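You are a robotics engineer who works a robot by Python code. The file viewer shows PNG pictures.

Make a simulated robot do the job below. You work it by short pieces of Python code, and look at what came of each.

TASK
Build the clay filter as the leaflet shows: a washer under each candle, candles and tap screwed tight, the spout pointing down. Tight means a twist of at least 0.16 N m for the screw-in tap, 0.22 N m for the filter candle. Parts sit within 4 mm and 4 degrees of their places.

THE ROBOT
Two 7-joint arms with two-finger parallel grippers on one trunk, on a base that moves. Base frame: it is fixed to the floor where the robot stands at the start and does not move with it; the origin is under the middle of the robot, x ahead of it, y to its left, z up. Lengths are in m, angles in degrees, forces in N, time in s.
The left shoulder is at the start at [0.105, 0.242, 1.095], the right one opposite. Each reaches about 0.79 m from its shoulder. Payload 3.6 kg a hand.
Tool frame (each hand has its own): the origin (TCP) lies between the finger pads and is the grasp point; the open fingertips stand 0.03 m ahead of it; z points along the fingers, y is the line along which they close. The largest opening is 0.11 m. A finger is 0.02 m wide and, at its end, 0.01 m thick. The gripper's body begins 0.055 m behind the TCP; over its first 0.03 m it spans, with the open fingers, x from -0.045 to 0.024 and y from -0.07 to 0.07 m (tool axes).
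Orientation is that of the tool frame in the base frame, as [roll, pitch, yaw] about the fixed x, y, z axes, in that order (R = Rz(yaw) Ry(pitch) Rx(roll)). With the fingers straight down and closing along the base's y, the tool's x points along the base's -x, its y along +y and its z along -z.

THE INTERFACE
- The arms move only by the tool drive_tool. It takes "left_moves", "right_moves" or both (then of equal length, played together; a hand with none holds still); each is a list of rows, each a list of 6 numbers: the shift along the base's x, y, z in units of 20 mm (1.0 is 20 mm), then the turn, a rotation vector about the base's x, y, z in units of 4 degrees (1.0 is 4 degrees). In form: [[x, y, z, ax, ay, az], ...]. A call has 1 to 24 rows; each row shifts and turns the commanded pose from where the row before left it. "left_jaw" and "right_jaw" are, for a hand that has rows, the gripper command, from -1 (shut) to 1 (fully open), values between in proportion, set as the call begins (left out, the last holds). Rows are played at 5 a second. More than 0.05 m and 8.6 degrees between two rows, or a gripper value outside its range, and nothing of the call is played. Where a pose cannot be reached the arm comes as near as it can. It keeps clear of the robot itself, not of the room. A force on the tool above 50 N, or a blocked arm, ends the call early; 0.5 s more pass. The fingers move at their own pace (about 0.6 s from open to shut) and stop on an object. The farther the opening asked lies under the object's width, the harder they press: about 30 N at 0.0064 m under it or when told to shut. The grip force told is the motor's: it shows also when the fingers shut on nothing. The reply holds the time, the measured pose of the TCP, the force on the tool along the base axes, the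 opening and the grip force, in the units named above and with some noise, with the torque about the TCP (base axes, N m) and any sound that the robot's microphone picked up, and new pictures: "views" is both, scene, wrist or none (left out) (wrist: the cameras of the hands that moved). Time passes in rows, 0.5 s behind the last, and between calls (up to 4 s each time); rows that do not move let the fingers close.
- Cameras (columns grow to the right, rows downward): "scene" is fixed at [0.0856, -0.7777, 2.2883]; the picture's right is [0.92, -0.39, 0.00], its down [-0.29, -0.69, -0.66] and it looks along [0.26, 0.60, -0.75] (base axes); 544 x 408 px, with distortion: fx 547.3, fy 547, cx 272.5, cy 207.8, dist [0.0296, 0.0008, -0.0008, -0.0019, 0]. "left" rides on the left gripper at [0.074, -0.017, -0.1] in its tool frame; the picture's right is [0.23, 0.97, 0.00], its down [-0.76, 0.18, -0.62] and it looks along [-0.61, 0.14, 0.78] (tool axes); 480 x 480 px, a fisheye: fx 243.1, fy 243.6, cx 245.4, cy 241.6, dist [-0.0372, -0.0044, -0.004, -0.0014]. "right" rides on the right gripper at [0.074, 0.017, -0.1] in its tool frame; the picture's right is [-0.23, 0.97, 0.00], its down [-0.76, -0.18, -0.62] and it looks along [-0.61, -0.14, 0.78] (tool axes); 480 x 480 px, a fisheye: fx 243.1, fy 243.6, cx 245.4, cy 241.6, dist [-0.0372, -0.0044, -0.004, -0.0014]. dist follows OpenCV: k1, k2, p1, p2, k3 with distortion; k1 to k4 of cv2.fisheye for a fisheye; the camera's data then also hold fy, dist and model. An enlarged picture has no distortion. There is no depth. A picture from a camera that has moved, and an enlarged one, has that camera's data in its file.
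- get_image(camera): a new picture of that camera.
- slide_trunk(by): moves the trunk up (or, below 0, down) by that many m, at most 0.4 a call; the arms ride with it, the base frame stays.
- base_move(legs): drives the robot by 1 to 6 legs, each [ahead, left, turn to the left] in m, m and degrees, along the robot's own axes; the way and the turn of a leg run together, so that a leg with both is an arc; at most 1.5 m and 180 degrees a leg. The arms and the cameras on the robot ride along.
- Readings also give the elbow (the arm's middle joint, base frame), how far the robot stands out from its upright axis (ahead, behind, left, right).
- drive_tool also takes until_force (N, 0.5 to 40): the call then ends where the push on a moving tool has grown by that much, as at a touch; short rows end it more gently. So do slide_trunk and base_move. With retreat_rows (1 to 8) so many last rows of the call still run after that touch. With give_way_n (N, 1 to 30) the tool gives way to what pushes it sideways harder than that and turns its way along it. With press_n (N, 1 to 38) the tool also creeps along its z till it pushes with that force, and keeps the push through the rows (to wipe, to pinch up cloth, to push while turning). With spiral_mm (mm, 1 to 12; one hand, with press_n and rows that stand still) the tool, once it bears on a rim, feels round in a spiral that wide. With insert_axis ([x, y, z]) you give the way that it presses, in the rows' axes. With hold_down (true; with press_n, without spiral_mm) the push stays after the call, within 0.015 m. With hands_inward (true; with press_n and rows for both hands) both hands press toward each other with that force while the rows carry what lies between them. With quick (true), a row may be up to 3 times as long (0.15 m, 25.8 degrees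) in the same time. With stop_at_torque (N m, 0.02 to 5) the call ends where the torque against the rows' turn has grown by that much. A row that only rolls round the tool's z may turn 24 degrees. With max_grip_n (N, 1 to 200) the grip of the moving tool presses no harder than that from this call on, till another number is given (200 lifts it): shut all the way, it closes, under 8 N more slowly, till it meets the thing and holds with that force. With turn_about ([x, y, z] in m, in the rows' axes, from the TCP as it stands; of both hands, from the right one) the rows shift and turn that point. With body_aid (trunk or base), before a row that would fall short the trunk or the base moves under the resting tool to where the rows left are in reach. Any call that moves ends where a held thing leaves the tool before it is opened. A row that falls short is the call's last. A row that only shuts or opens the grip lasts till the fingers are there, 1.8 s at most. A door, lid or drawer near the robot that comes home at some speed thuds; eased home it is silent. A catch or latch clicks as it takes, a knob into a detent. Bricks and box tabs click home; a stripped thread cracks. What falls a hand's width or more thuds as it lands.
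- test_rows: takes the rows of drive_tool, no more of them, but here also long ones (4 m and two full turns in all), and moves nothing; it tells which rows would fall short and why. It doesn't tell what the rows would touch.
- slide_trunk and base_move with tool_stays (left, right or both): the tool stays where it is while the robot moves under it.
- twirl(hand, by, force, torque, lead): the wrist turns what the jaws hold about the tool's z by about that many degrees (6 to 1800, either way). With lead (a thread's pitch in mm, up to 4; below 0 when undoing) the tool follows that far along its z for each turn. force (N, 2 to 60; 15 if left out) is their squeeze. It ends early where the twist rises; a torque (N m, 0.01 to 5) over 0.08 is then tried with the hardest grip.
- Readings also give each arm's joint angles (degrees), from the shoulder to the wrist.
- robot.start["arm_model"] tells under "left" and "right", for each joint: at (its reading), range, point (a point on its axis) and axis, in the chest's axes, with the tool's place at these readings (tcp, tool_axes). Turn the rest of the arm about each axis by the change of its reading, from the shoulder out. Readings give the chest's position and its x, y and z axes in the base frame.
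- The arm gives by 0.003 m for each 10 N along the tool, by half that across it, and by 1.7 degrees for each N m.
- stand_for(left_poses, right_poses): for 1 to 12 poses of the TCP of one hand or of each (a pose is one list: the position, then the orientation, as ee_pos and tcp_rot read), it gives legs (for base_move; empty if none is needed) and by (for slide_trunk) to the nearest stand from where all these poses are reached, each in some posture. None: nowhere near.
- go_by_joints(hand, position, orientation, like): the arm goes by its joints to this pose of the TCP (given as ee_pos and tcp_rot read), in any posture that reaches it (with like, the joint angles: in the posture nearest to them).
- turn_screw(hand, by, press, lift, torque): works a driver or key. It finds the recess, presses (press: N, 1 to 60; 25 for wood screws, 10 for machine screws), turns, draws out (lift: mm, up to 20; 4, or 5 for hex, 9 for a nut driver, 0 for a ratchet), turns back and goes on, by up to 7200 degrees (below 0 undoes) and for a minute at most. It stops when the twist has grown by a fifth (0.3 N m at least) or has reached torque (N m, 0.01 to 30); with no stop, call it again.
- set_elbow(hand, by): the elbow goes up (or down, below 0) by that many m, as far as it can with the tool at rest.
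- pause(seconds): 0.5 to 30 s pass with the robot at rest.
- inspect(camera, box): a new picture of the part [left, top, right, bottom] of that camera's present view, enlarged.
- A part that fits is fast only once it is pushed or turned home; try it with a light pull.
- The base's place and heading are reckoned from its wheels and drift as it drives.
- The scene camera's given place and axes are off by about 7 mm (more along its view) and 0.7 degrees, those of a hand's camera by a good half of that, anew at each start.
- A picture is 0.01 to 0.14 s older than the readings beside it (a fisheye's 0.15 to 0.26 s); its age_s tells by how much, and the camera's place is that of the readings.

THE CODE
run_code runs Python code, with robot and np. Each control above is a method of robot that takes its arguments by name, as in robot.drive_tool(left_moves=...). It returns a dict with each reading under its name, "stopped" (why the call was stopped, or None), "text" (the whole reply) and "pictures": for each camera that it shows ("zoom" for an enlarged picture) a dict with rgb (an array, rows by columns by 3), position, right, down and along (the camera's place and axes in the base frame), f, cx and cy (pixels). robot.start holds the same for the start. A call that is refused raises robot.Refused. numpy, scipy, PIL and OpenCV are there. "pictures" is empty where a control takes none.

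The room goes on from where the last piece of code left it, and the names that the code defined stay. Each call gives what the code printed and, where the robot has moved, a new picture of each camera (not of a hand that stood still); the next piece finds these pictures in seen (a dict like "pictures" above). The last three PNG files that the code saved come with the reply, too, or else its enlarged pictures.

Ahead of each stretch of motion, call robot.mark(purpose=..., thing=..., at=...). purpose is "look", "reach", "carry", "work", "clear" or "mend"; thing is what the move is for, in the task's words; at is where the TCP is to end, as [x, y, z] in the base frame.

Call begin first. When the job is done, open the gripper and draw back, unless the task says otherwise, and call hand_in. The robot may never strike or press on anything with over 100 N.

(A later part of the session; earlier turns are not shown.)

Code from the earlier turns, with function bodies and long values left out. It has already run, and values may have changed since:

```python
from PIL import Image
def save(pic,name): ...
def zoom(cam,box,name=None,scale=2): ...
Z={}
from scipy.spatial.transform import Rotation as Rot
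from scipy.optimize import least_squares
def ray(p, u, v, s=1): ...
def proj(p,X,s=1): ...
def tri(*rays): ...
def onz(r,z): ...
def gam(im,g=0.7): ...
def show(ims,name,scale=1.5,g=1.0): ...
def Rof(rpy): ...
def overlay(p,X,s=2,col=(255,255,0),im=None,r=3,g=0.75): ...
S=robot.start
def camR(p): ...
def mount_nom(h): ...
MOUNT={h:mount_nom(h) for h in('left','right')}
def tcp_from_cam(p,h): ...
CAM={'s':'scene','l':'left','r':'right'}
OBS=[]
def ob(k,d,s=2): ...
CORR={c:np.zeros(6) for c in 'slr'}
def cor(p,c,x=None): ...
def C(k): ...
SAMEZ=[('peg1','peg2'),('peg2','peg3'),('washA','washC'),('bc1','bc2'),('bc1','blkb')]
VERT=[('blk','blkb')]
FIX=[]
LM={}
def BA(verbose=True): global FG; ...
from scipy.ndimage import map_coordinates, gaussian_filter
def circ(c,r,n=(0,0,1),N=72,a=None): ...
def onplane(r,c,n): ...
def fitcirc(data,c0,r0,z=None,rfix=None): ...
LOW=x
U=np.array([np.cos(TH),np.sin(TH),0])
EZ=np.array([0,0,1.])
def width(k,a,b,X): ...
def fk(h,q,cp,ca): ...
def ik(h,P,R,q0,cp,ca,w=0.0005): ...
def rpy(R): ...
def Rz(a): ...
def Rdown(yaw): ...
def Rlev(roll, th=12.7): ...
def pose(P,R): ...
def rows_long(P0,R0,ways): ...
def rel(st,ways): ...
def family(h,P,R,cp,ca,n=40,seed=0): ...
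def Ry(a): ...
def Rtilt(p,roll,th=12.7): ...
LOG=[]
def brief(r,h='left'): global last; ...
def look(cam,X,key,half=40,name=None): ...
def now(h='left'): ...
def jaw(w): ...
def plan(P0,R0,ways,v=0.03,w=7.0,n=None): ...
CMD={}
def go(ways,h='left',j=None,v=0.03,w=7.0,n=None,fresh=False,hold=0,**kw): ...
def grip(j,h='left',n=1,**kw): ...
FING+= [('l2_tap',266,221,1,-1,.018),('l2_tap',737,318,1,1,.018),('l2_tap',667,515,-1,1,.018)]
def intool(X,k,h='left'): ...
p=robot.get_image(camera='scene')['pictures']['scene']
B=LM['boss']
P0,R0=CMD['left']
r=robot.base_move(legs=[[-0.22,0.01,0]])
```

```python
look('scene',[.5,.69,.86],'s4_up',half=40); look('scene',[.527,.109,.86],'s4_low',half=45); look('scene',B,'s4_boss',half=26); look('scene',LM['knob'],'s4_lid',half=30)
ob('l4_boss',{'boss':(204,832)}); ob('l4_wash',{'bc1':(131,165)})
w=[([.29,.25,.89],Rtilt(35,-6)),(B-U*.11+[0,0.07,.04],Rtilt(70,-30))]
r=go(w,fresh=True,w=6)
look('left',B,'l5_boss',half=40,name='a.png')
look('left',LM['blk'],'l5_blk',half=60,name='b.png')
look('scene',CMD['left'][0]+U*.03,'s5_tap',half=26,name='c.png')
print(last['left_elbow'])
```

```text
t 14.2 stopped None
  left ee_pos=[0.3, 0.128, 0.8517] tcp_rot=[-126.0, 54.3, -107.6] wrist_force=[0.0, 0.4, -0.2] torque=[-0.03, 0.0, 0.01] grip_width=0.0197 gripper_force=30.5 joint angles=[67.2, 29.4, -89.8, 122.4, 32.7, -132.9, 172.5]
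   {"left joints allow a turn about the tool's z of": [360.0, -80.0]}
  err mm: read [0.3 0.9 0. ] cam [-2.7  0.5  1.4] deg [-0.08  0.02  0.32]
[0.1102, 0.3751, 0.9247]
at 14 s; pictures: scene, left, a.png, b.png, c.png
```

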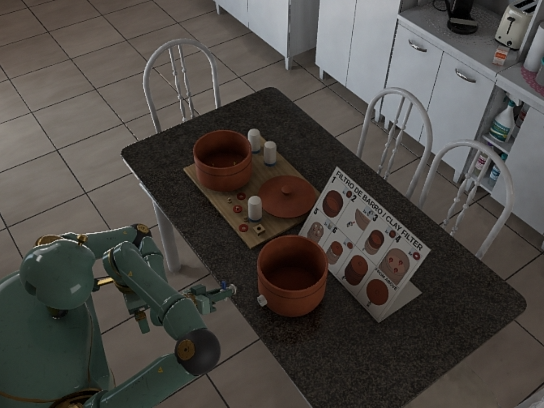

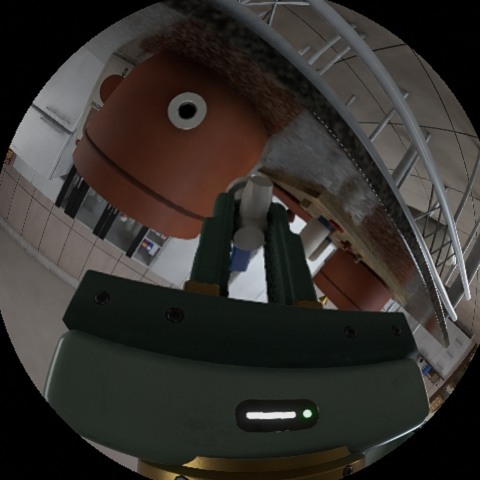

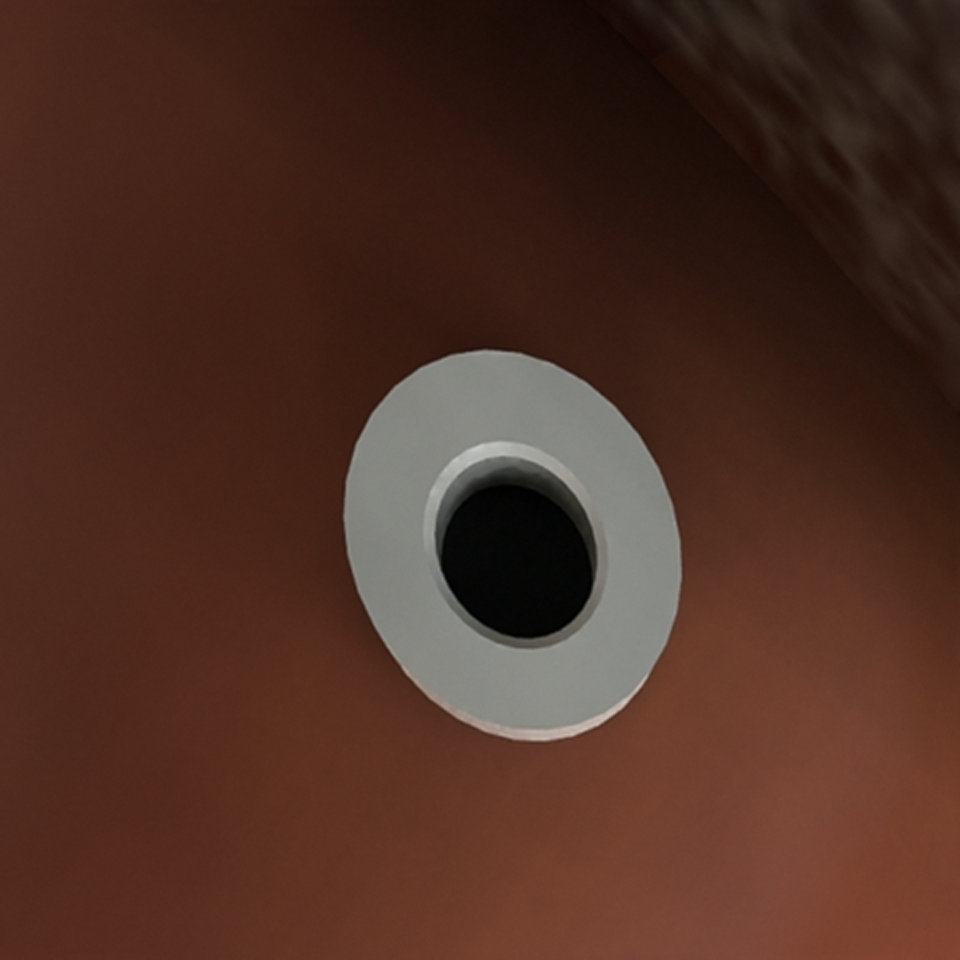

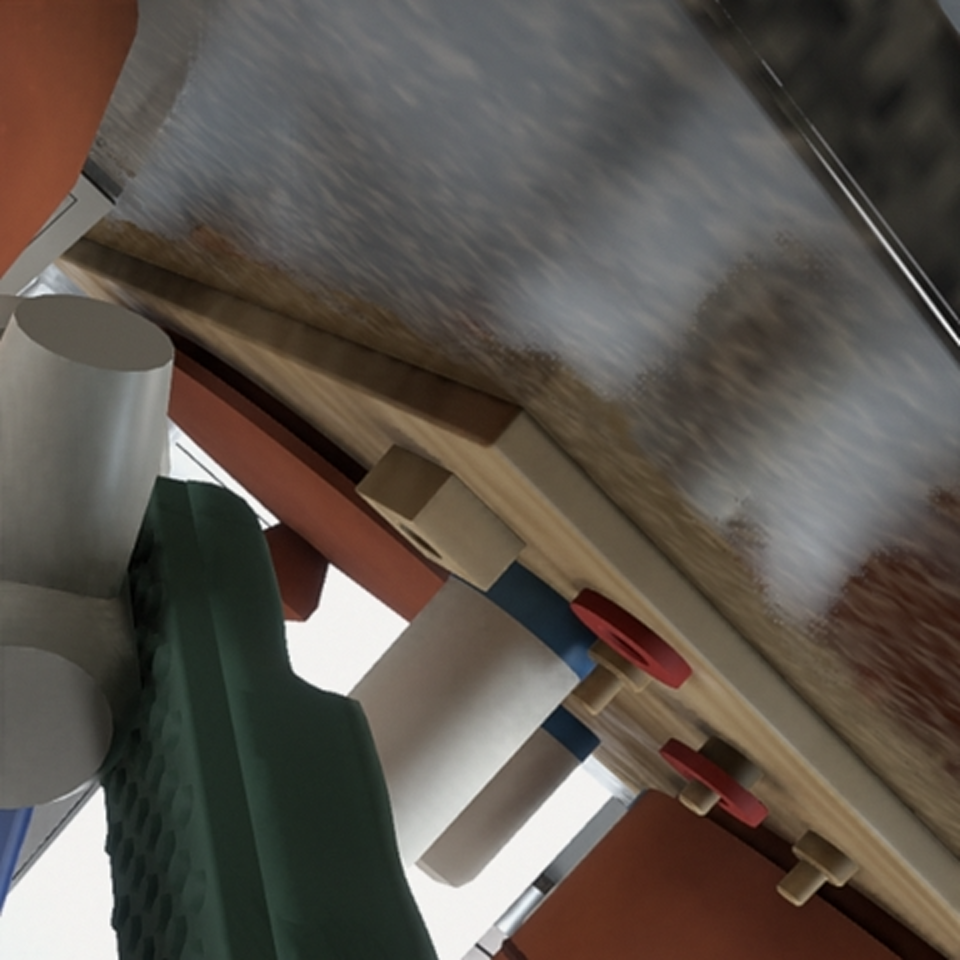

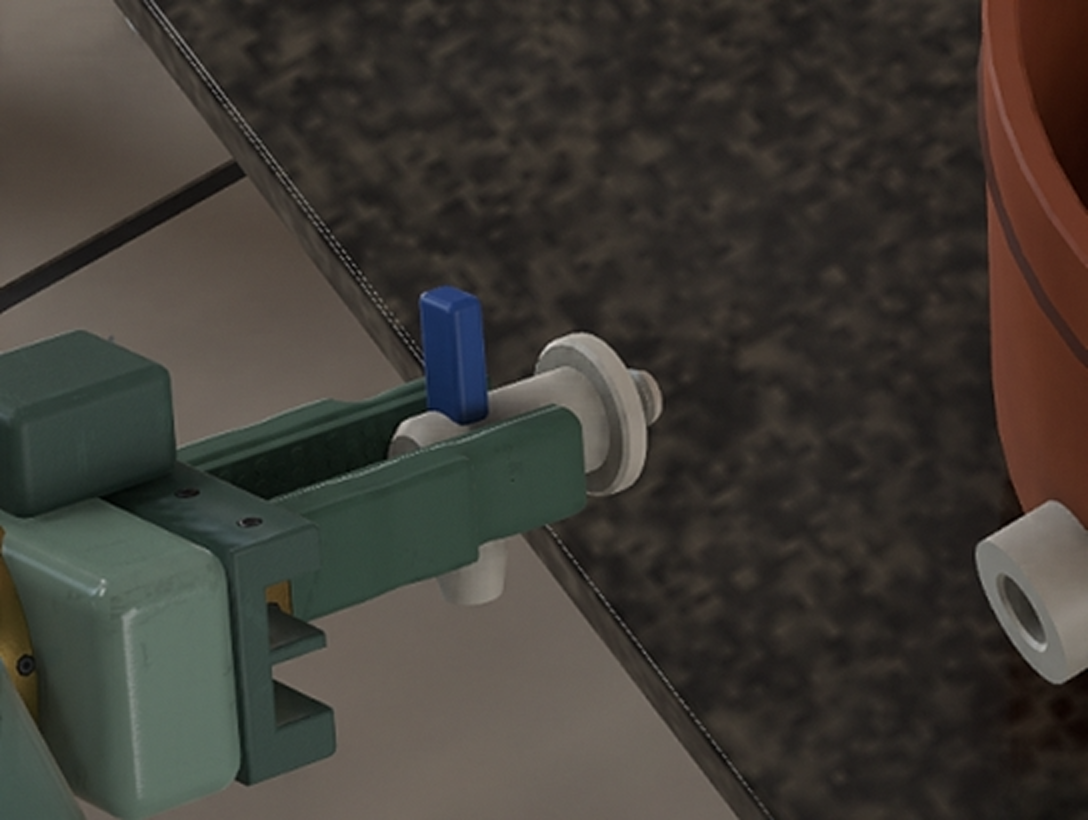

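```python
for r_ in [S]+LOG:
    P,R,_=fk('left',r_['left_joint angles'],np.array(r_['chest position']),r_['chest axes'])
    print(r_['t'],np.round((P-r_['left_ee_pos'])*1000,1),np.round(np.degrees(Rot.from_matrix(R@Rof(r_['left_tcp_rot']).T).as_rotvec()),2))
for k,r_ in (('l_tap',S),('l1_tap',LOG[0]),('l2_tap',LOG[1]),('l3_tap',LOG[3]),('l4_boss',LOG[4]),('l5_boss',LOG[5])):
    P,R=tcp_from_cam(Z[k],'left'); print(k,np.round((P-r_['left_ee_pos'])*1000,1),np.round(R.T@(P-r_['left_ee_pos'])*1000,1),np.round(np.degrees(Rot.from_matrix(R@Rof(r_['left_tcp_rot']).T).as_rotvec()),2))
P,R=tcp_from_cam(Z['r4_boss'],'right'); print(P-LOG[4]['right_ee_pos'])
P,R=tcp_from_cam(Z['r3_tap'],'right'); print(P-LOG[3]['right_ee_pos'])
print(tcp_from_cam(seen['left'],'left')[0],tcp_from_cam(robot.get_image(camera='left')['pictures']['left'],'left')[0],tcp_from_cam(Z['l5_boss'],'left')[0],last['left_ee_pos'])
```

```text
0.0 [-0.7 -0.4  0.7] [ 0.02  0.02 -0.06]
3.7 [0.3 0.2 0.4] [-0.02  0.01 -0.1 ]
5.8 [-1.4 -0.2 -0.4] [ 0.01 -0.03  0.07]
6.7 [-1.2  0.   0.7] [ 0.03 -0.04  0.06]
8.6 [ 0.4 -0.6  0.5] [ 0.07 -0.02 -0.06]
10.8 [-0.3  0.1 -0. ] [ 0.02  0.12 -0.05]
14.2 [0.1 0.5 1.2] [ 0.12 -0.14 -0.12]
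l_tap [-1.8  0.3  0.5] [ 1.8  0.3 -0.5] [0.01 0.04 0.01]
l1_tap [ 0.1 -0.5  0.7] [ 0.  -0.5 -0.7] [ 0.02 -0.05 -0.1 ]
l2_tap [-1.4 -0.5 -0.5] [ 1.5 -0.1  0.5] [-0.1  -0.08  0.13]
l3_tap [-0.2  0.4 -0. ] [0.2 0.4 0. ] [ 0.05 -0.    0.01]
l4_boss [-0.1 -0.8  1.5] [ 0.3 -0.7 -1.5] [-0.04  0.01  0.  ]
l5_boss [-3.  -0.4  1.4] [-0.3  0.1 -3.3] [ 0.09 -0.01  0.02]
[ 0.0017  0.001  -0.0008]
[ 0.0008 -0.001   0.0001]
[0.297  0.1276 0.8531] [0.297  0.1276 0.8531] [0.297  0.1276 0.8531] [0.3, 0.128, 0.8517]
at 14 s; pictures: none, as the robot has not moved
```

```python
def best(r_,h,p):
    P1,R1=np.array(r_[h+'_ee_pos']),Rof(r_[h+'_tcp_rot'])
    P2,R2=tcp_from_cam(p,h)
    P3,R3,_=fk(h,r_[h+'_joint angles'],np.array(r_['chest position']),r_['chest axes'])
    return (P1+0.7*P2+1.5*P3)/3.2, Rot.from_matrix([R1,R2,R3]).mean().as_matrix()
def setpose(p,h,P,R):
    t,Rm=MOUNT[h]; p['position']=P+R@t; p['right'],p['down'],p['along']=(R@Rm).T
RAW={k:dict(p) for k,p in Z.items()}
for k,p in Z.items():
    p['ep']=0
    if k[0]=='s': continue
    r_={'_':S,'1':LOG[0],'2':LOG[1],'3':LOG[3],'4':LOG[4],'5':LOG[5]}[k[1]]
    if k=='r_chair': r_=LOG[3]
    setpose(p,CAM[k[0]],*best(r_,CAM[k[0]],RAW[k])); p['ep']=1 if k[1] in '45' else 0
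EPO=[np.zeros(3),np.zeros(3)]; EPC=[np.zeros(3),np.array([-.226,0,0])]; ep=1
def r2w(P,R=None,e=None,x=None):
    e=ep if e is None else e; x=EPO[e] if x is None else x
    Q=Rz(np.degrees(x[2])); W=Q@(np.array(P)-EPC[e])+EPC[e]+[x[0],x[1],0]
    return W if R is None else (W,Q@R)
def w2r(P):
    x=EPO[ep]; return Rz(-np.degrees(x[2]))@(np.array(P)-EPC[ep]-[x[0],x[1],0])+EPC[ep]
def cor(p,c,x=None,ex=None):
    x=CORR[c] if x is None else x
    R=camR(p); q=dict(p); P=np.array(p['position'])+R@x[:3]; R2=R@Rot.from_rotvec(x[3:]).as_matrix()
    if c!='s': P,R2=r2w(P,R2,p.get('ep',ep),ex)
    q['position']=P; q['right'],q['down'],q['along']=R2.T
    return q
def now(h='left'): return best(last,h,robot.get_image(camera=h)['pictures'][h])
def look(cam,X,key,half=40,name=None,g=0.8):
    p=robot.get_image(camera=cam)['pictures'][cam]
    u,v=proj(cor(p,cam[0]),X)[0]; H,W=p['rgb'].shape[:2]
    hw,hh=(half,half) if cam!='scene' else (half*4/3,half)
    u=np.clip(u,hw,W-hw); v=np.clip(v,hh,H-hh)
    q=zoom(cam,[int(u-hw),int(v-hh),int(u+hw),int(v+hh)]); q['ep']=ep
    if cam!='scene': setpose(q,cam,*best(last,cam,p))
    Z[key]=q
    if name: show(q['rgb'],name,2,g)
    return q
VC={}
def BA(verbose=True,only=None):
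    global FG
    names=sorted({o[1] for o in OBS if len({tuple(Z[q[0]]['position']) for q in OBS if q[1]==o[1]})>1})
    obs=[o for o in OBS if o[1] in names]
    views=sorted({tuple(Z[o[0]]['position']) for o in obs if o[0][0]!='s'})
    X0=[tri(*[ray(C(k),u,v) for k,n,u,v in obs if n==m])[0] for m in names]
    nv=len(views); ne=len(EPO)-1; i1=21+3*ne; i2=i1+6*nv
    keys=sorted({o[0] for o in obs}); obs=[o for k in keys for o in obs if o[0]==k]
    grp={k:([names.index(o[1]) for o in obs if o[0]==k],np.array([o[2:] for o in obs if o[0]==k])) for k in keys}
    x0=np.concatenate([CORR['s'],CORR['l'],CORR['r'],[0.0013,0.03,0.01]]+EPO[1:]+[np.zeros(6*nv)]+X0)
    def res(x,split=False):
        cc={'s':x[:6],'l':x[6:12],'r':x[12:18]}; e,zt,w=x[18:21]
        ee=np.r_[np.zeros(3),x[21:i1]].reshape(-1,3); vv=x[i1:i2].reshape(-1,6); XX=x[i2:].reshape(-1,3)
        L=dict(zip(names,XX)); r=[]
        for k in keys:
            c=cor(Z[k],k[0],cc[k[0]]+(vv[views.index(tuple(Z[k]['position']))] if k[0]!='s' else 0),ee[Z[k]['ep']])
            r+=list(((proj(c,XX[grp[k][0]])-grp[k][1])/0.8).ravel())
        no=len(r)
        for k,u,v,sx,sy,hw in FING:
            P,R=tcp_from_cam(Z[k],CAM[k[0]])
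            r+=list((proj(cor(Z[k],k[0],cc[k[0]],np.zeros(3)),P+R@np.array([sx*w,sy*(hw+e),zt]),2)[0]-(u,v))/3)
        nf=len(r)
        r+=list(cc['s']/np.r_[.006,.006,.012,[np.radians(.6)]*3])
        for c in 'lr': r+=list(cc[c]/np.r_[.003,.003,.005,[np.radians(.35)]*3])
        r+=[(e-.0013)/.0007,(zt-.03)/.0007,(w-.01)/.0003]
        r+=list((ee[1:]/[.006,.006,np.radians(.5)]).ravel())
        r+=list((vv/np.r_[[.0004]*3,[np.radians(.05)]*3]).ravel())
        for a,b in SAMEZ:
            if a in L and b in L: r.append((L[a][2]-L[b][2])/.0003)
        for a,b in VERT:
            if a in L and b in L: r+=list((L[a][:2]-L[b][:2])/.0003)
        for a,i,val,sg in FIX: r.append((L[a][i]-val)/sg)
        return (np.array(r),no,nf) if split else np.array(r)
    s=least_squares(res,x0,x_scale=0.001,loss='soft_l1',f_scale=2.5,max_nfev=25,ftol=1e-5)
    x=s.x; CORR.update(s=x[:6],l=x[6:12],r=x[12:18]); FG=x[18:21]
    EPO[1:]=list(x[21:i1].reshape(-1,3)); VC.update(dict(zip(views,x[i1:i2].reshape(-1,6))))
    LM.update(dict(zip(names,x[i2:].reshape(-1,3))))
    sd=np.sqrt(np.diag(np.linalg.inv(s.jac.T@s.jac)))
    r,no,nf=res(x,True)
    if verbose:
        for c in 'slr': print(c,CORR[c][:3]*1000,np.degrees(CORR[c][3:]))
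        print('finger',FG,'rms',np.sqrt(np.mean(r[:no]**2)),np.sqrt(np.mean(r[no:nf]**2)),'epochs',[np.round([e[0]*1000,e[1]*1000,np.degrees(e[2])],2) for e in EPO[1:]])
        for i,o in enumerate(obs):
            if np.abs(r[2*i:2*i+2]).max()>2.5: print('  big',o[:2],r[2*i:2*i+2])
        for i,n in enumerate(names):
            if only is None or n in only: print(n,LM[n],np.round(sd[i2+3*i:i2+3+3*i]*1000,1))
ob('l5_boss',{'boss':(514,546)})
ob('l5_blk',{'bc1':(491,447),'blk':(413,520),'blkb':(452,474),'peg1':(583,706),'peg2':(690,805),'peg3':(788,899)})
BA(); print(w2r(LM['boss']))
```

```text
s [ 0.8858 -0.1878  5.4618] [ 0.5058 -0.0847 -0.5446]
l [-1.5059 -3.3612  0.4047] [-0.1363 -0.4156  0.377 ]
r [0.7403 0.4322 1.0085] [ 0.0235 -0.1019 -0.0264]
finger [0.001  0.0295 0.0099] rms 0.5679424820637489 0.288878771771942 epochs [array([-0.92,  2.98,  0.06])]
bc1 [0.4667 0.3163 0.7729] [0.5 0.3 0.7]
blk [0.5081 0.3542 0.7891] [0.4 0.3 0.7]
blkb [0.508  0.3543 0.7735] [0.4 0.3 0.7]
boss [0.4076 0.0811 0.8107] [0.6 0.4 0.5]
c1 [0.5301 0.4382 0.8669] [0.6 0.5 0.8]
knob [0.6743 0.4836 0.8212] [1.  0.9 1.2]
peg1 [0.4948 0.439  0.793 ] [0.5 0.4 0.7]
peg2 [0.483  0.4923 0.793 ] [0.5 0.5 0.7]
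peg3 [0.471  0.5461 0.7931] [0.5 0.6 0.7]
spout [0.4926 0.367  0.8226] [0.4 0.3 0.8]
tap [0.5198 0.373  0.8343] [0.5 0.3 0.7]
washA [0.5189 0.553  0.7787] [0.5 0.6 0.8]
washC [0.4731 0.4066 0.7787] [0.5 0.4 0.8]
[0.4086 0.0775 0.8107]
at 14 s; pictures: none, as the robot has not moved
```

```python
def toolray(k,u,v,s=2,h='left'):
    P,R=r2w(*tcp_from_cam(Z[k],h),e=Z[k]['ep']); o,d=ray(C(k),u,v,s); return R.T@(o-P),R.T@d
def tool2w(k,X,h='left'):
    P,R=r2w(*tcp_from_cam(Z[k],h),e=Z[k]['ep']); return P+np.array(X)@R.T
zt=tcp_from_cam(Z['l2_tap'],'left')[0][2]-LM['tap'][2]; print(zt)
print('before',onz(toolray('l2_tap',493,588),zt),onz(toolray('l2_tap',588,148),zt+.0117))
print('after',onz(toolray('l3_tap',505,571),zt),onz(toolray('l3_tap',600,129),zt+.0117))
print('flange before',onz(toolray('l2_tap',490,104),zt+.045),'after',onz(toolray('l3_tap',503,88),zt+.045))
def edgefit(keys,c,r,n=(0,0,1),free=(0,1),rad=5,N=120,ang=None,it=3,out=False,minq=2.0):
    x=np.r_[c,r].astype(float); n=np.array(n,float)
    for _ in range(it):
        rays=[]
        for k in keys:
            p=C(k); im=gaussian_filter(p['rgb'].astype(float),(0.7,0.7,0))
            a=np.linspace(0,2*np.pi,N,endpoint=False) if ang is None else np.radians(np.concatenate([np.arange(a0,a1,360/N) for a0,a1 in (ang[k] if isinstance(ang,dict) else ang)]))
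            uv=proj(p,circ(x[:3],x[3],n,a=a)); t=proj(p,circ(x[:3],x[3],n,a=a+1e-3))-uv
            nn=np.stack([t[:,1],-t[:,0]],1); nn/=np.linalg.norm(nn,axis=1)[:,None]
            s=np.arange(-rad,rad+.01,.25)
            for q,m in zip(uv,nn):
                if not(rad<q[0]<im.shape[1]-rad-1 and rad<q[1]<im.shape[0]-rad-1): continue
                pp=q+np.outer(s,m); pr=np.stack([map_coordinates(im[...,ch],[pp[:,1],pp[:,0]],order=1) for ch in range(3)],1)
                g=gaussian_filter(np.linalg.norm(np.gradient(pr,.25,axis=0),axis=1),2); i=g.argmax()
                if 0<i<len(s)-1 and g[i]>minq: rays.append(ray(p,*pp[i]))
        O=np.array([a for a,b in rays]); D=np.array([b for a,b in rays])
        def f(y):
            z=x.copy(); z[list(free)]=y; X=O+D*(((z[:3]-O)@n)/(D@n))[:,None]
            return (np.linalg.norm(X-z[:3],axis=1)-z[3])*1000
        sol=least_squares(f,x[list(free)],x_scale=.001,loss='cauchy',f_scale=0.4); x[list(free)]=sol.x
    print('fit',x,'n',len(rays),'med',np.round(np.median(np.abs(sol.fun)),2))
    return x
a=edgefit(['s4_low'],LOW[:3],.1075,free=(0,1,3),ang=[(-20,160)],rad=3)
b=edgefit(['s4_low','l_low','r_low'],LOW[:3],.1008,free=(0,1,2,3),ang={'s4_low':[(160,340)],'l_low':[(130,260)],'r_low':[(160,270)]},rad=3)
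im=overlay(C('s4_low'),circ(a[:3],a[3]),r=1); overlay(C('s4_low'),circ(b[:3],b[3]),r=1,im=im,col=(0,255,0)); Image.fromarray(im).save('a.png')
for x in(a,b):
    d=x[:2]-LM['boss'][:2]; print(np.linalg.norm(d),np.degrees(np.arctan2(d[1],d[0])))
im=overlay(C('s5_tap'),tool2w('l5_boss',np.r_[circ([0.001,0,zt+.045],.0157,N=36),circ([0.001,0,zt+.058],.007,N=18),circ([0.001,0,zt],.008,N=18)]),r=1); Image.fromarray(im).save('b.png')
```

```text
0.0021328448401168876
before [-0.      0.0009  0.0021] [0.0279 0.0008 0.0138]
after [ 0.0005 -0.0002  0.0021] [ 0.0284 -0.0002  0.0138]
flange before [ 0.0154 -0.0023  0.0471] after [ 0.0158 -0.0034  0.0471]
fit [0.5277 0.1082 0.921  0.1081] n 59 med 0.02
fit [0.5278 0.1088 0.9201 0.1011] n 122 med 0.18
0.12319136786955387 12.669498219936788
0.12342173986099715 12.931609678457857
at 14 s; pictures: a.png, b.png
```

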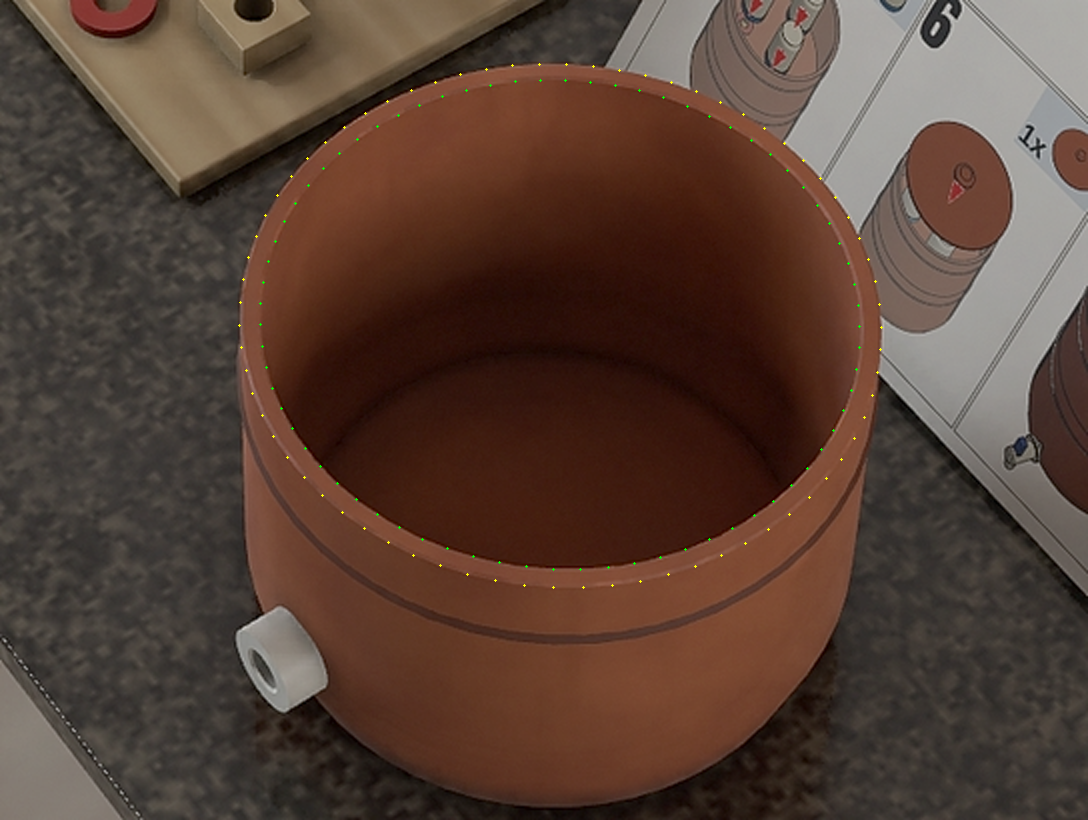

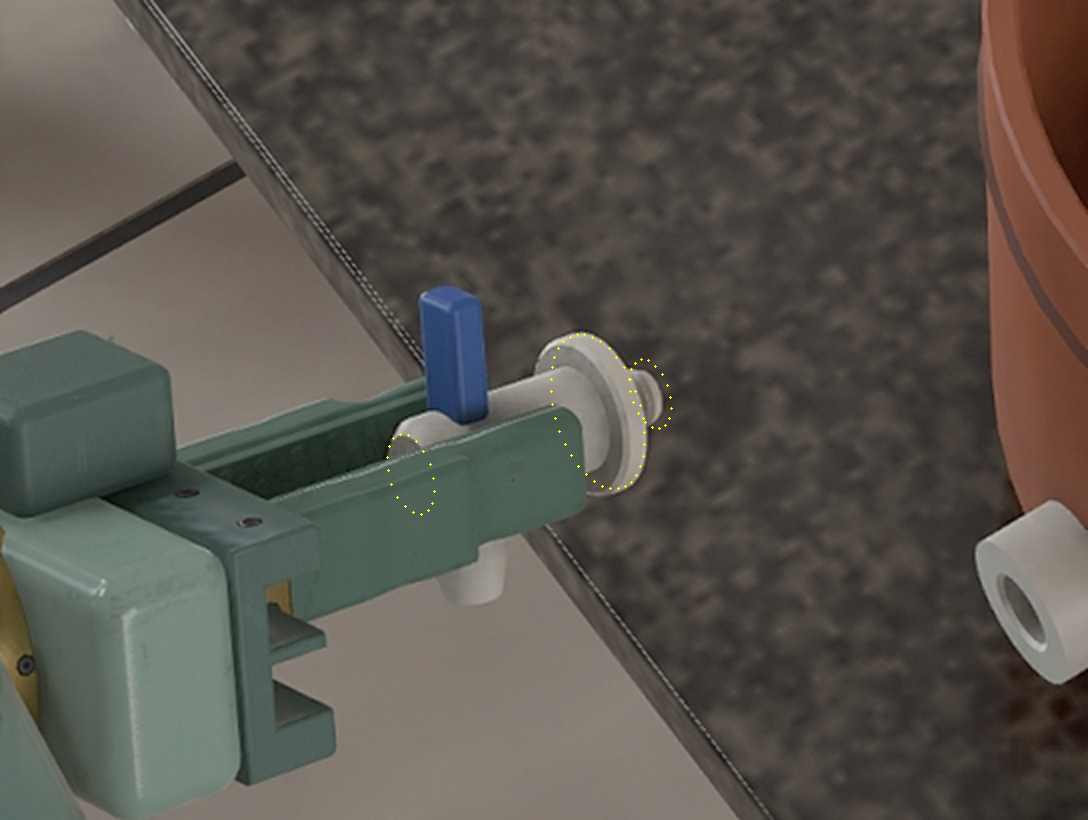

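```python
LOW=np.array([0.5278,0.1085,0.921,0.101])
TH=np.radians(12.7); U=np.array([np.cos(TH),np.sin(TH),0]); V=np.array([-np.sin(TH),np.cos(TH),0])
Br=w2r(LM['boss']); toff=np.array([0.0005,-0.0001,0])
def tappose(d,roll): R=Rlev(roll); return (Br-U*d-R@toff,R)
w=[(Br-U*.088+V*0.012+[0,0,.008],Rtilt(86,-6)),tappose(0.066,0)]
print(robot.test_rows(left_moves=rows_long(*now(),w+[tappose(.055,a) for a in range(0,400,30)]))['text'])
r=go(w,fresh=True,v=0.014,w=5)
look('left',LM['boss'],'l6_boss',half=40,name='a.png')
look('scene',LM['boss'],'s6_tap',half=26,name='c.png')
print(last['left_elbow'],(now()[0]-CMD['left'][0])*1000)
im=overlay(C('l6_boss'),np.r_[circ(LM['boss'],.0158,U),circ(LM['boss'],.008,U,N=30)],r=1); Image.fromarray(im).save('a.png')
```

```text
left hand would fall short: row 16 (row 16: joint 3, 7 at its end (1 is at the shoulder); short by 0.001 m and 18.0 degrees; another posture of the arm reaches the last pose; with body_aid the robot looks for a place from which the rows are in reach)
t 16.5 stopped None
  left ee_pos=[0.3437, 0.0613, 0.8106] tcp_rot=[163.7, 89.7, 176.4] wrist_force=[-0.5, 0.1, 0.5] torque=[0.01, -0.01, 0.0] grip_width=0.0197 gripper_force=30.2 joint angles=[64.1, 13.4, -98.0, 92.3, 4.9, -123.1, 146.1]
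   {"left joints allow a turn about the tool's z of": [360.0, -70.0]}
  err mm: read [-0.5 -1.8 -0.6] cam [-1.6 -2.7 -0.4] deg [0.05 0.38 0.02]
[0.1205, 0.2936, 0.8955] [-0.3453 -1.7595 -0.7657]
at 17 s; pictures: scene, left, c.png, a.png
```

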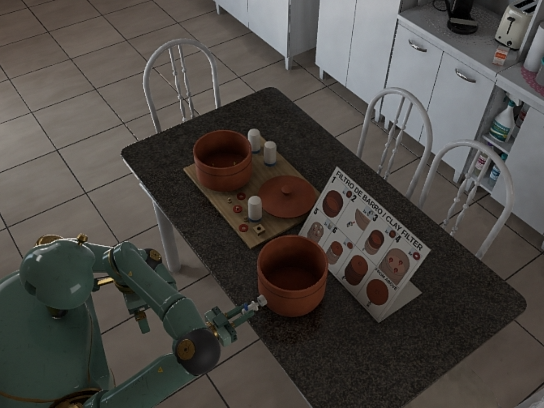

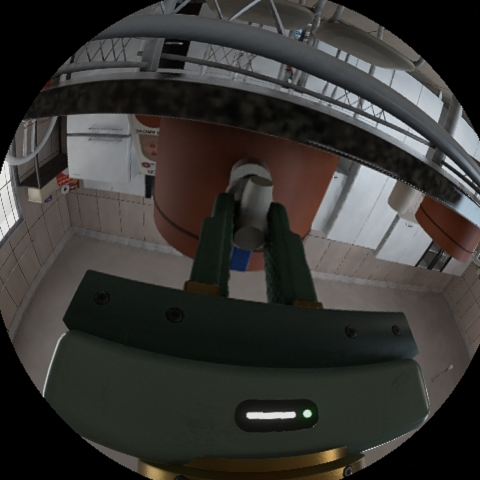

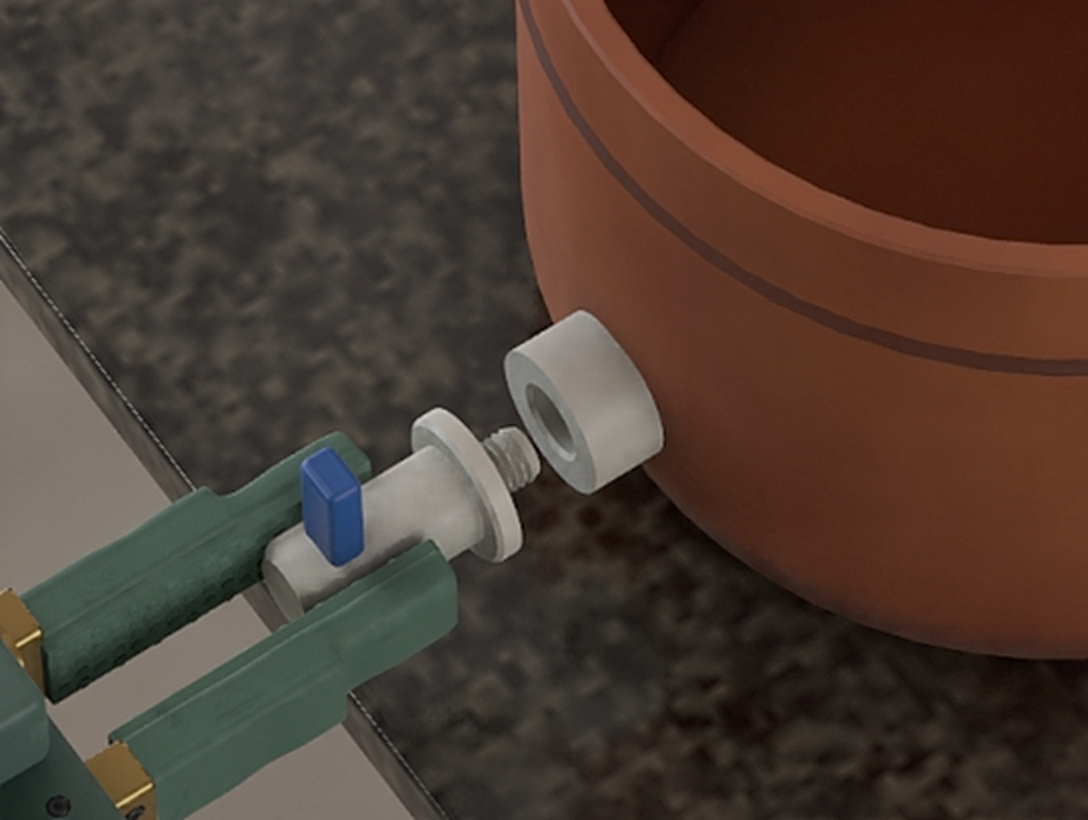

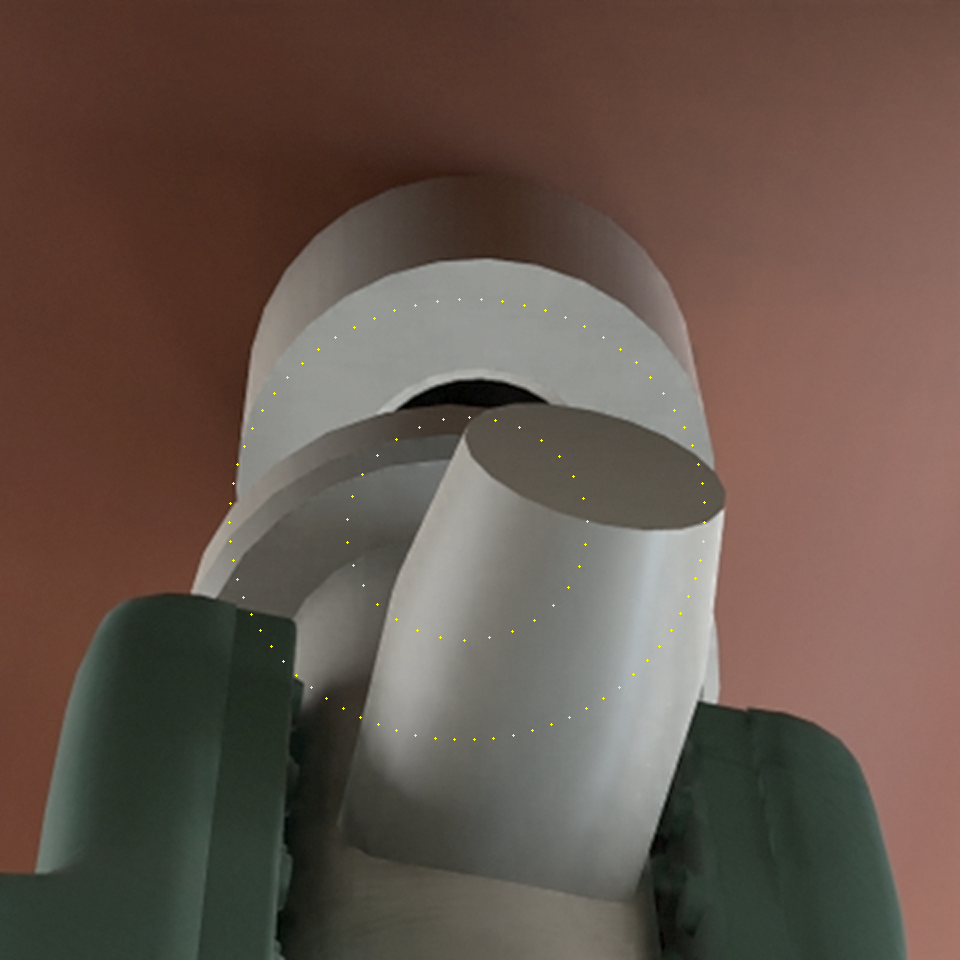

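```python
look('left',LM['boss'],'l6b_boss',half=40); look('scene',LM['boss'],'s6b_tap',half=26)
print(Z['l6b_boss']['age_s'],Z['l6_boss']['age_s'],np.abs(Z['l6b_boss']['rgb'].astype(float)-Z['l6_boss']['rgb']).mean(),Z['l6b_boss']['position'],Z['l6_boss']['position'])
im=overlay(C('l6b_boss'),np.r_[circ(LM['boss'],.0158,U),circ(LM['boss'],.008,U,N=30)],r=1)
overlay(C('l6b_boss'),tool2w('l6b_boss',circ([0.0005,0,zt+.045],.0157,N=36)),r=1,im=im,col=(0,255,0)); Image.fromarray(im).save('a.png')
im=overlay(C('s6b_tap'),tool2w('l6b_boss',np.r_[circ([0.0005,0,zt+.045],.0157,N=36),circ([0.0005,0,zt+.057],.005,N=18),circ([0.0005,0,zt],.008,N=18)]),r=1)
overlay(C('s6b_tap'),np.r_[circ(LM['boss'],.0158,U),circ(LM['boss'],.008,U,N=30)],r=1,im=im); Image.fromarray(im).save('b.png')
im=overlay(C('l5_boss'),np.r_[circ(LM['boss'],.0158,U),circ(LM['boss'],.008,U,N=30)],r=1); Image.fromarray(im).save('c.png')
```

```text
0.196 0.196 9.663036747685185 [0.2496 0.0228 0.7368] [0.2496 0.0228 0.7368]
at 17 s; pictures: a.png, b.png, c.png
```

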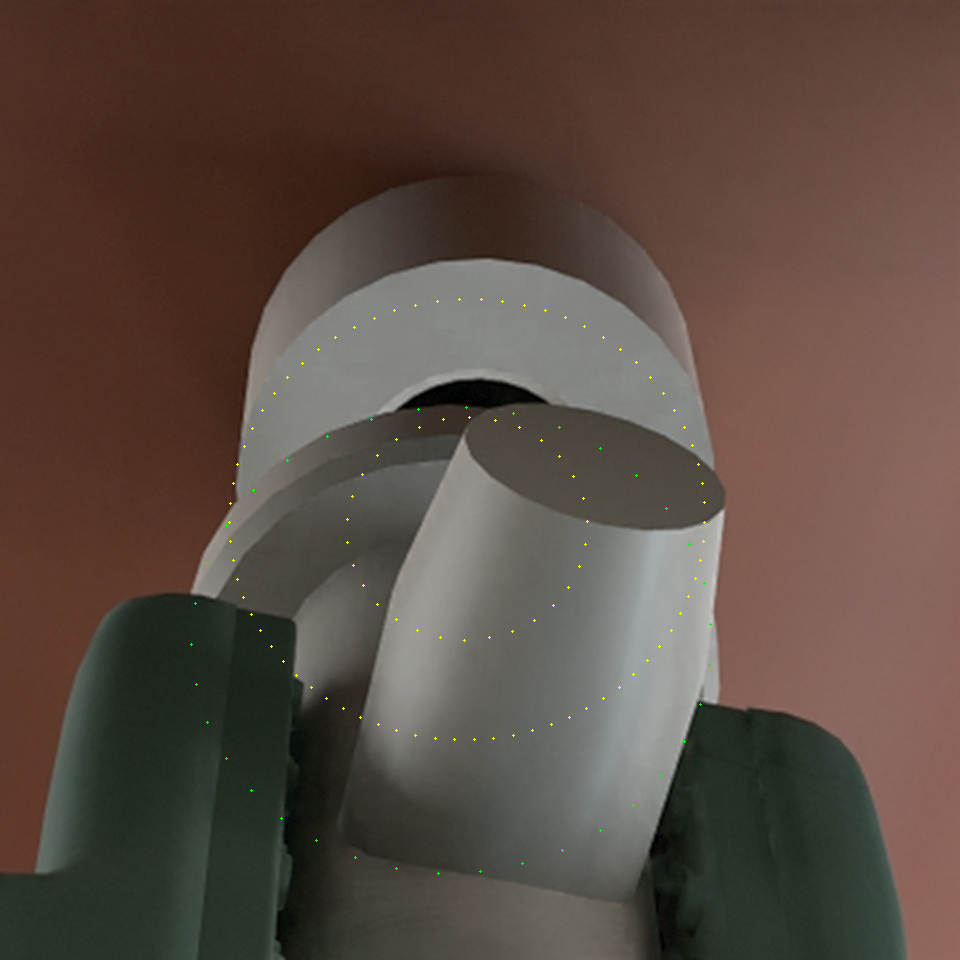

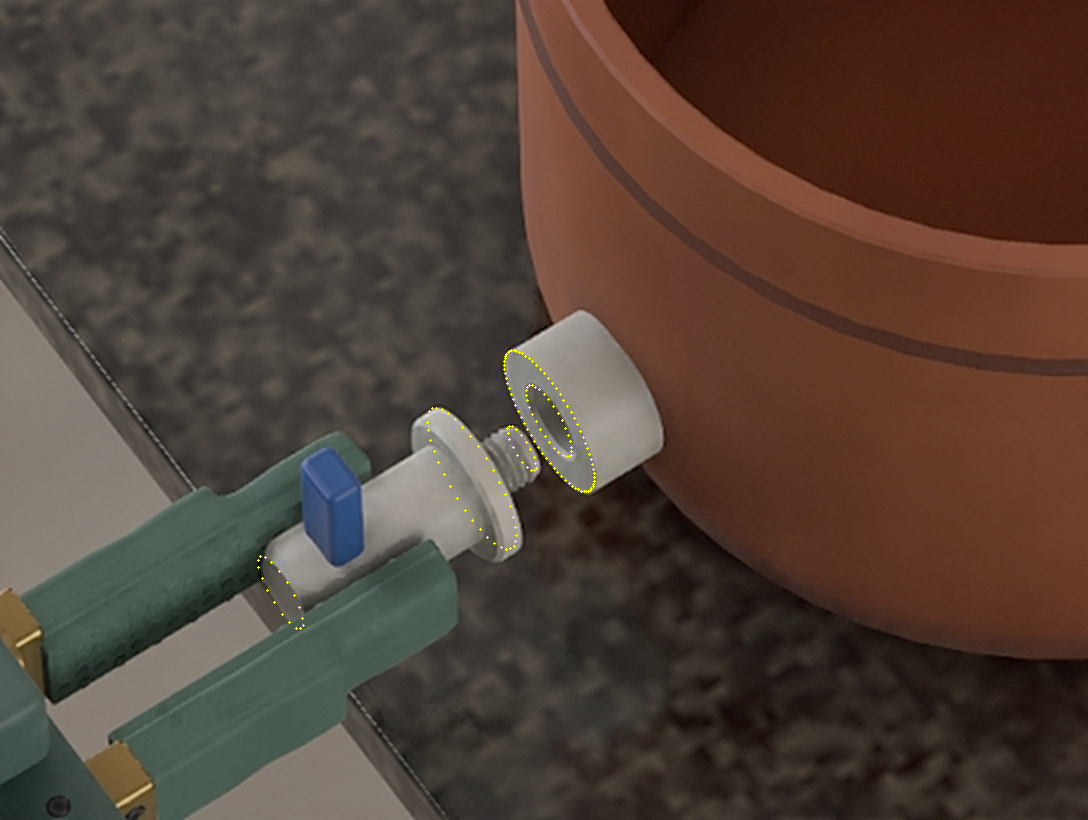

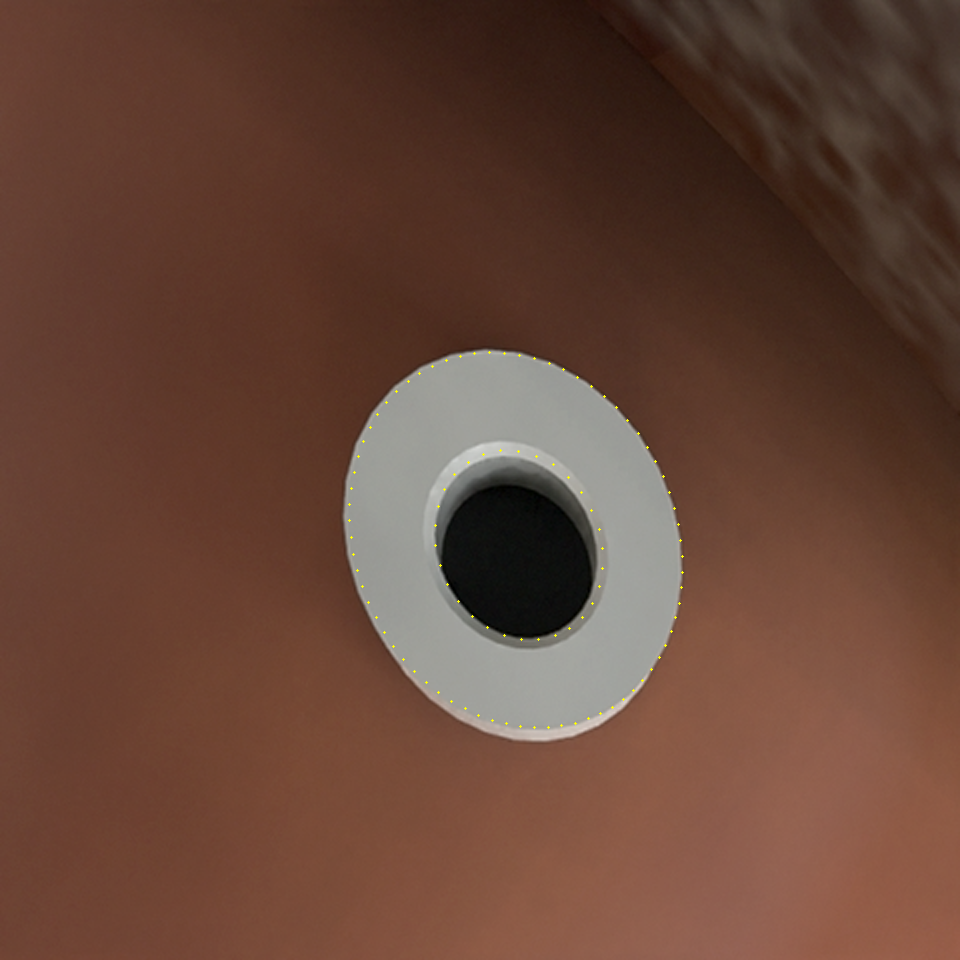

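```python
r=robot.pause(seconds=0.5); brief(r)
look('left',LM['boss'],'l7_boss',half=40); look('scene',LM['boss'],'s7_tap',half=26)
print((now()[0]-CMD['left'][0])*1000)
def tapcheck(kl,ks):
    im=overlay(C(kl),np.r_[circ(LM['boss'],.016,U),circ(LM['boss'],.0087,U,N=30)],r=1)
    overlay(C(kl),tool2w(kl,circ([0.0005,0,zt+.045],.0157,N=36)),r=1,im=im,col=(0,255,0)); Image.fromarray(im).save('a.png')
    im=overlay(C(ks),tool2w(kl,np.r_[circ([0.0005,0,zt+.045],.0157,N=36),circ([0.0005,0,zt+.057],.005,N=18),circ([0.0005,0,zt],.008,N=18)]),r=1)
    overlay(C(ks),np.r_[circ(LM['boss'],.016,U),circ(LM['boss'],.0087,U,N=30)],r=1,im=im); Image.fromarray(im).save('b.png')
tapcheck('l7_boss','s7_tap')
```

```text
t 17.0 stopped None
  left ee_pos=[0.3435, 0.0615, 0.8109] tcp_rot=[177.4, 89.7, -169.8] wrist_force=[0.4, 0.0, -0.6] torque=[0.0, 0.0, -0.03] grip_width=0.0197 gripper_force=29.4 joint angles=[64.1, 13.5, -97.9, 92.5, 5.0, -123.1, 146.1]
   {'left_mean force': [0.06, 0.32, -0.26], 'right_mean force': [-0.03, -0.08, -0.04]}
[-0.5208 -1.503  -0.4037]
at 17 s; pictures: scene, left, a.png, b.png
```

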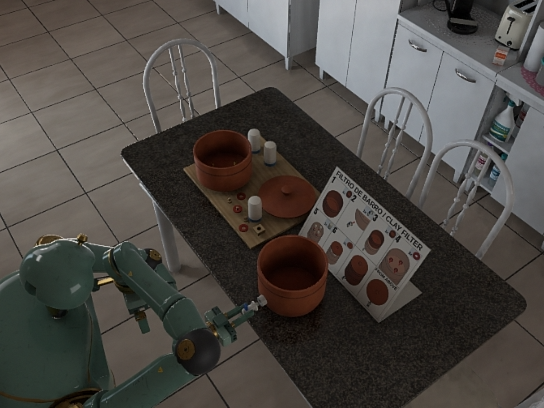

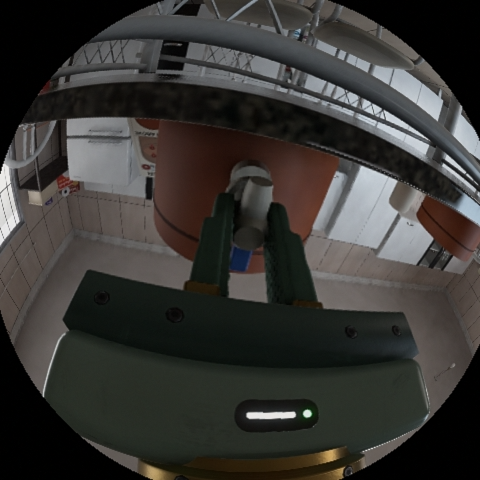

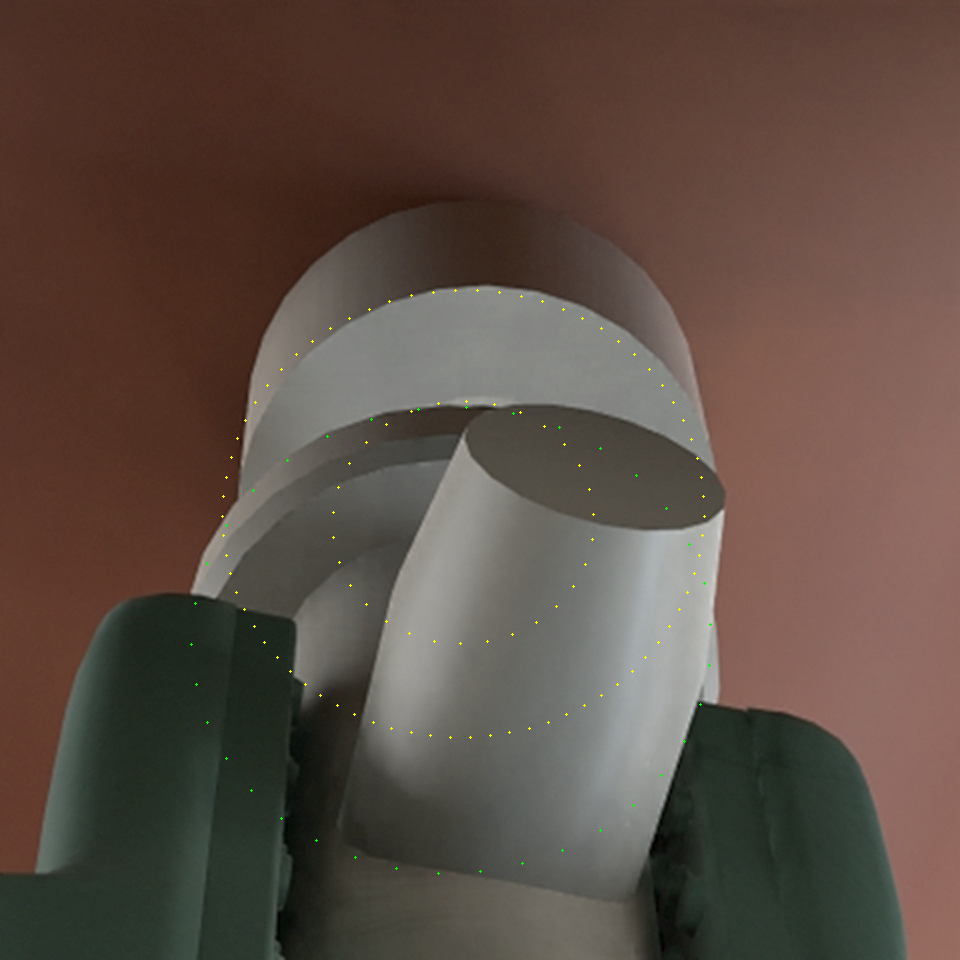

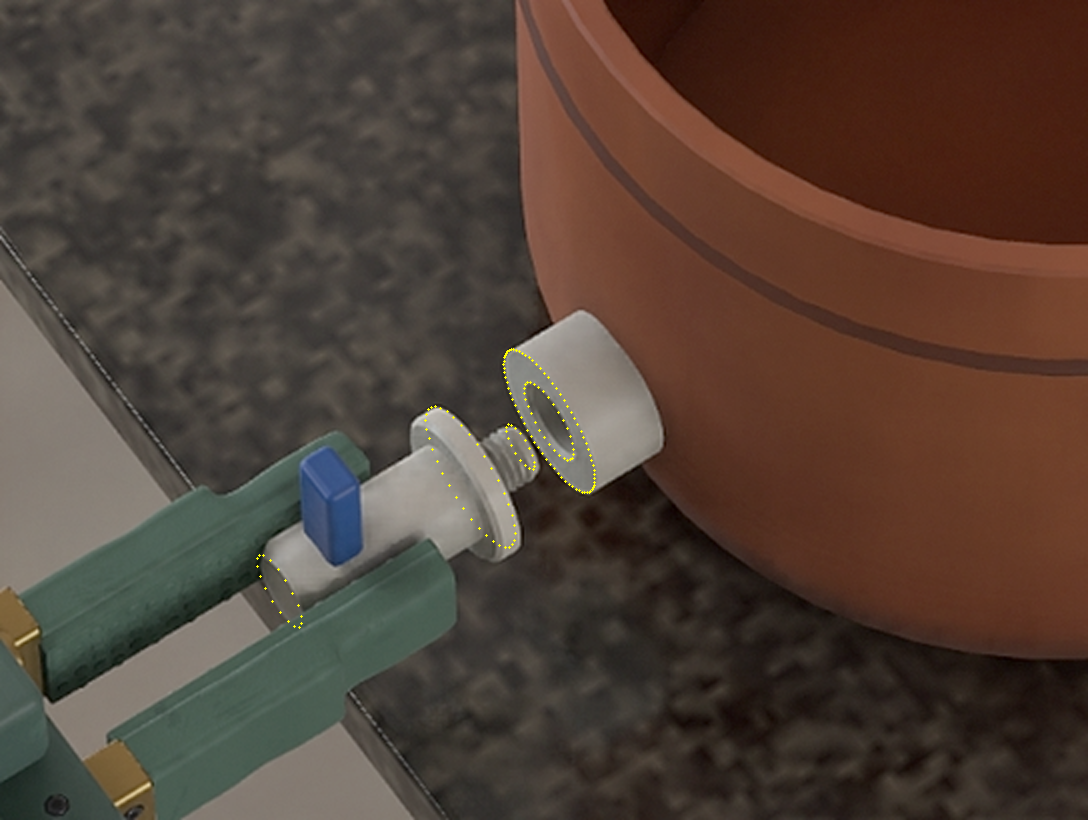

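```python
Br=Br+V*0.0009
robot.mark(purpose='work',thing='screw-in tap',at=(Br-U*0.047).tolist())
r=go([tappose(0.0625,0),tappose(0.049,0)],fresh=True,v=0.0012,until_force=2.5)
def tapstate():
    P,R=now(); X=P+R@toff-Br
    x=R[:,0]; print('  d',round(-X@U*1000,1),'lat',round(X@V*1000,1),'z',round(X[2]*1000,1),'roll',round(np.degrees(np.arctan2(x@V,-x[2])),1),'axis',np.round(np.degrees([R[:,2]@V,R[2,2]]),2),'F',np.round(np.array([U,V,EZ])@last.get('left_mean force',last['left_wrist_force']),1),'Tq',round(float(U@last['left_torque']),3))
tapstate()
look('scene',LM['boss'],'s8_tap',half=26,name='a.png')
```

```text
t 20.5 stopped stopped in row 15 (left hand): the force on the tool changed by as much as was asked; the commanded pose now lies on the row's line, as far along as the tool got
  left ee_pos=[0.3582, 0.0677, 0.8089] tcp_rot=[18.2, 89.5, 30.9] wrist_force=[-1.6, 0.2, -3.6] torque=[0.06, -0.04, 0.04] grip_width=0.0197 gripper_force=29.8 joint angles=[65.3, 13.9, -98.4, 90.6, 3.9, -120.5, 146.0]
   {"left joints allow a turn about the tool's z of": [360.0, -80.0], 'stopped in row 15 (left hand)': "the force on the tool changed by as much as was asked; the commanded pose now lies on the row's line, as far along as the tool got"}
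  d 52.4 lat 0.8 z -1.2 roll 0.1 axis [-0.02  0.49] F [-1.5  0.5 -3.6] Tq 0.05
at 20 s; pictures: scene, left, a.png
```

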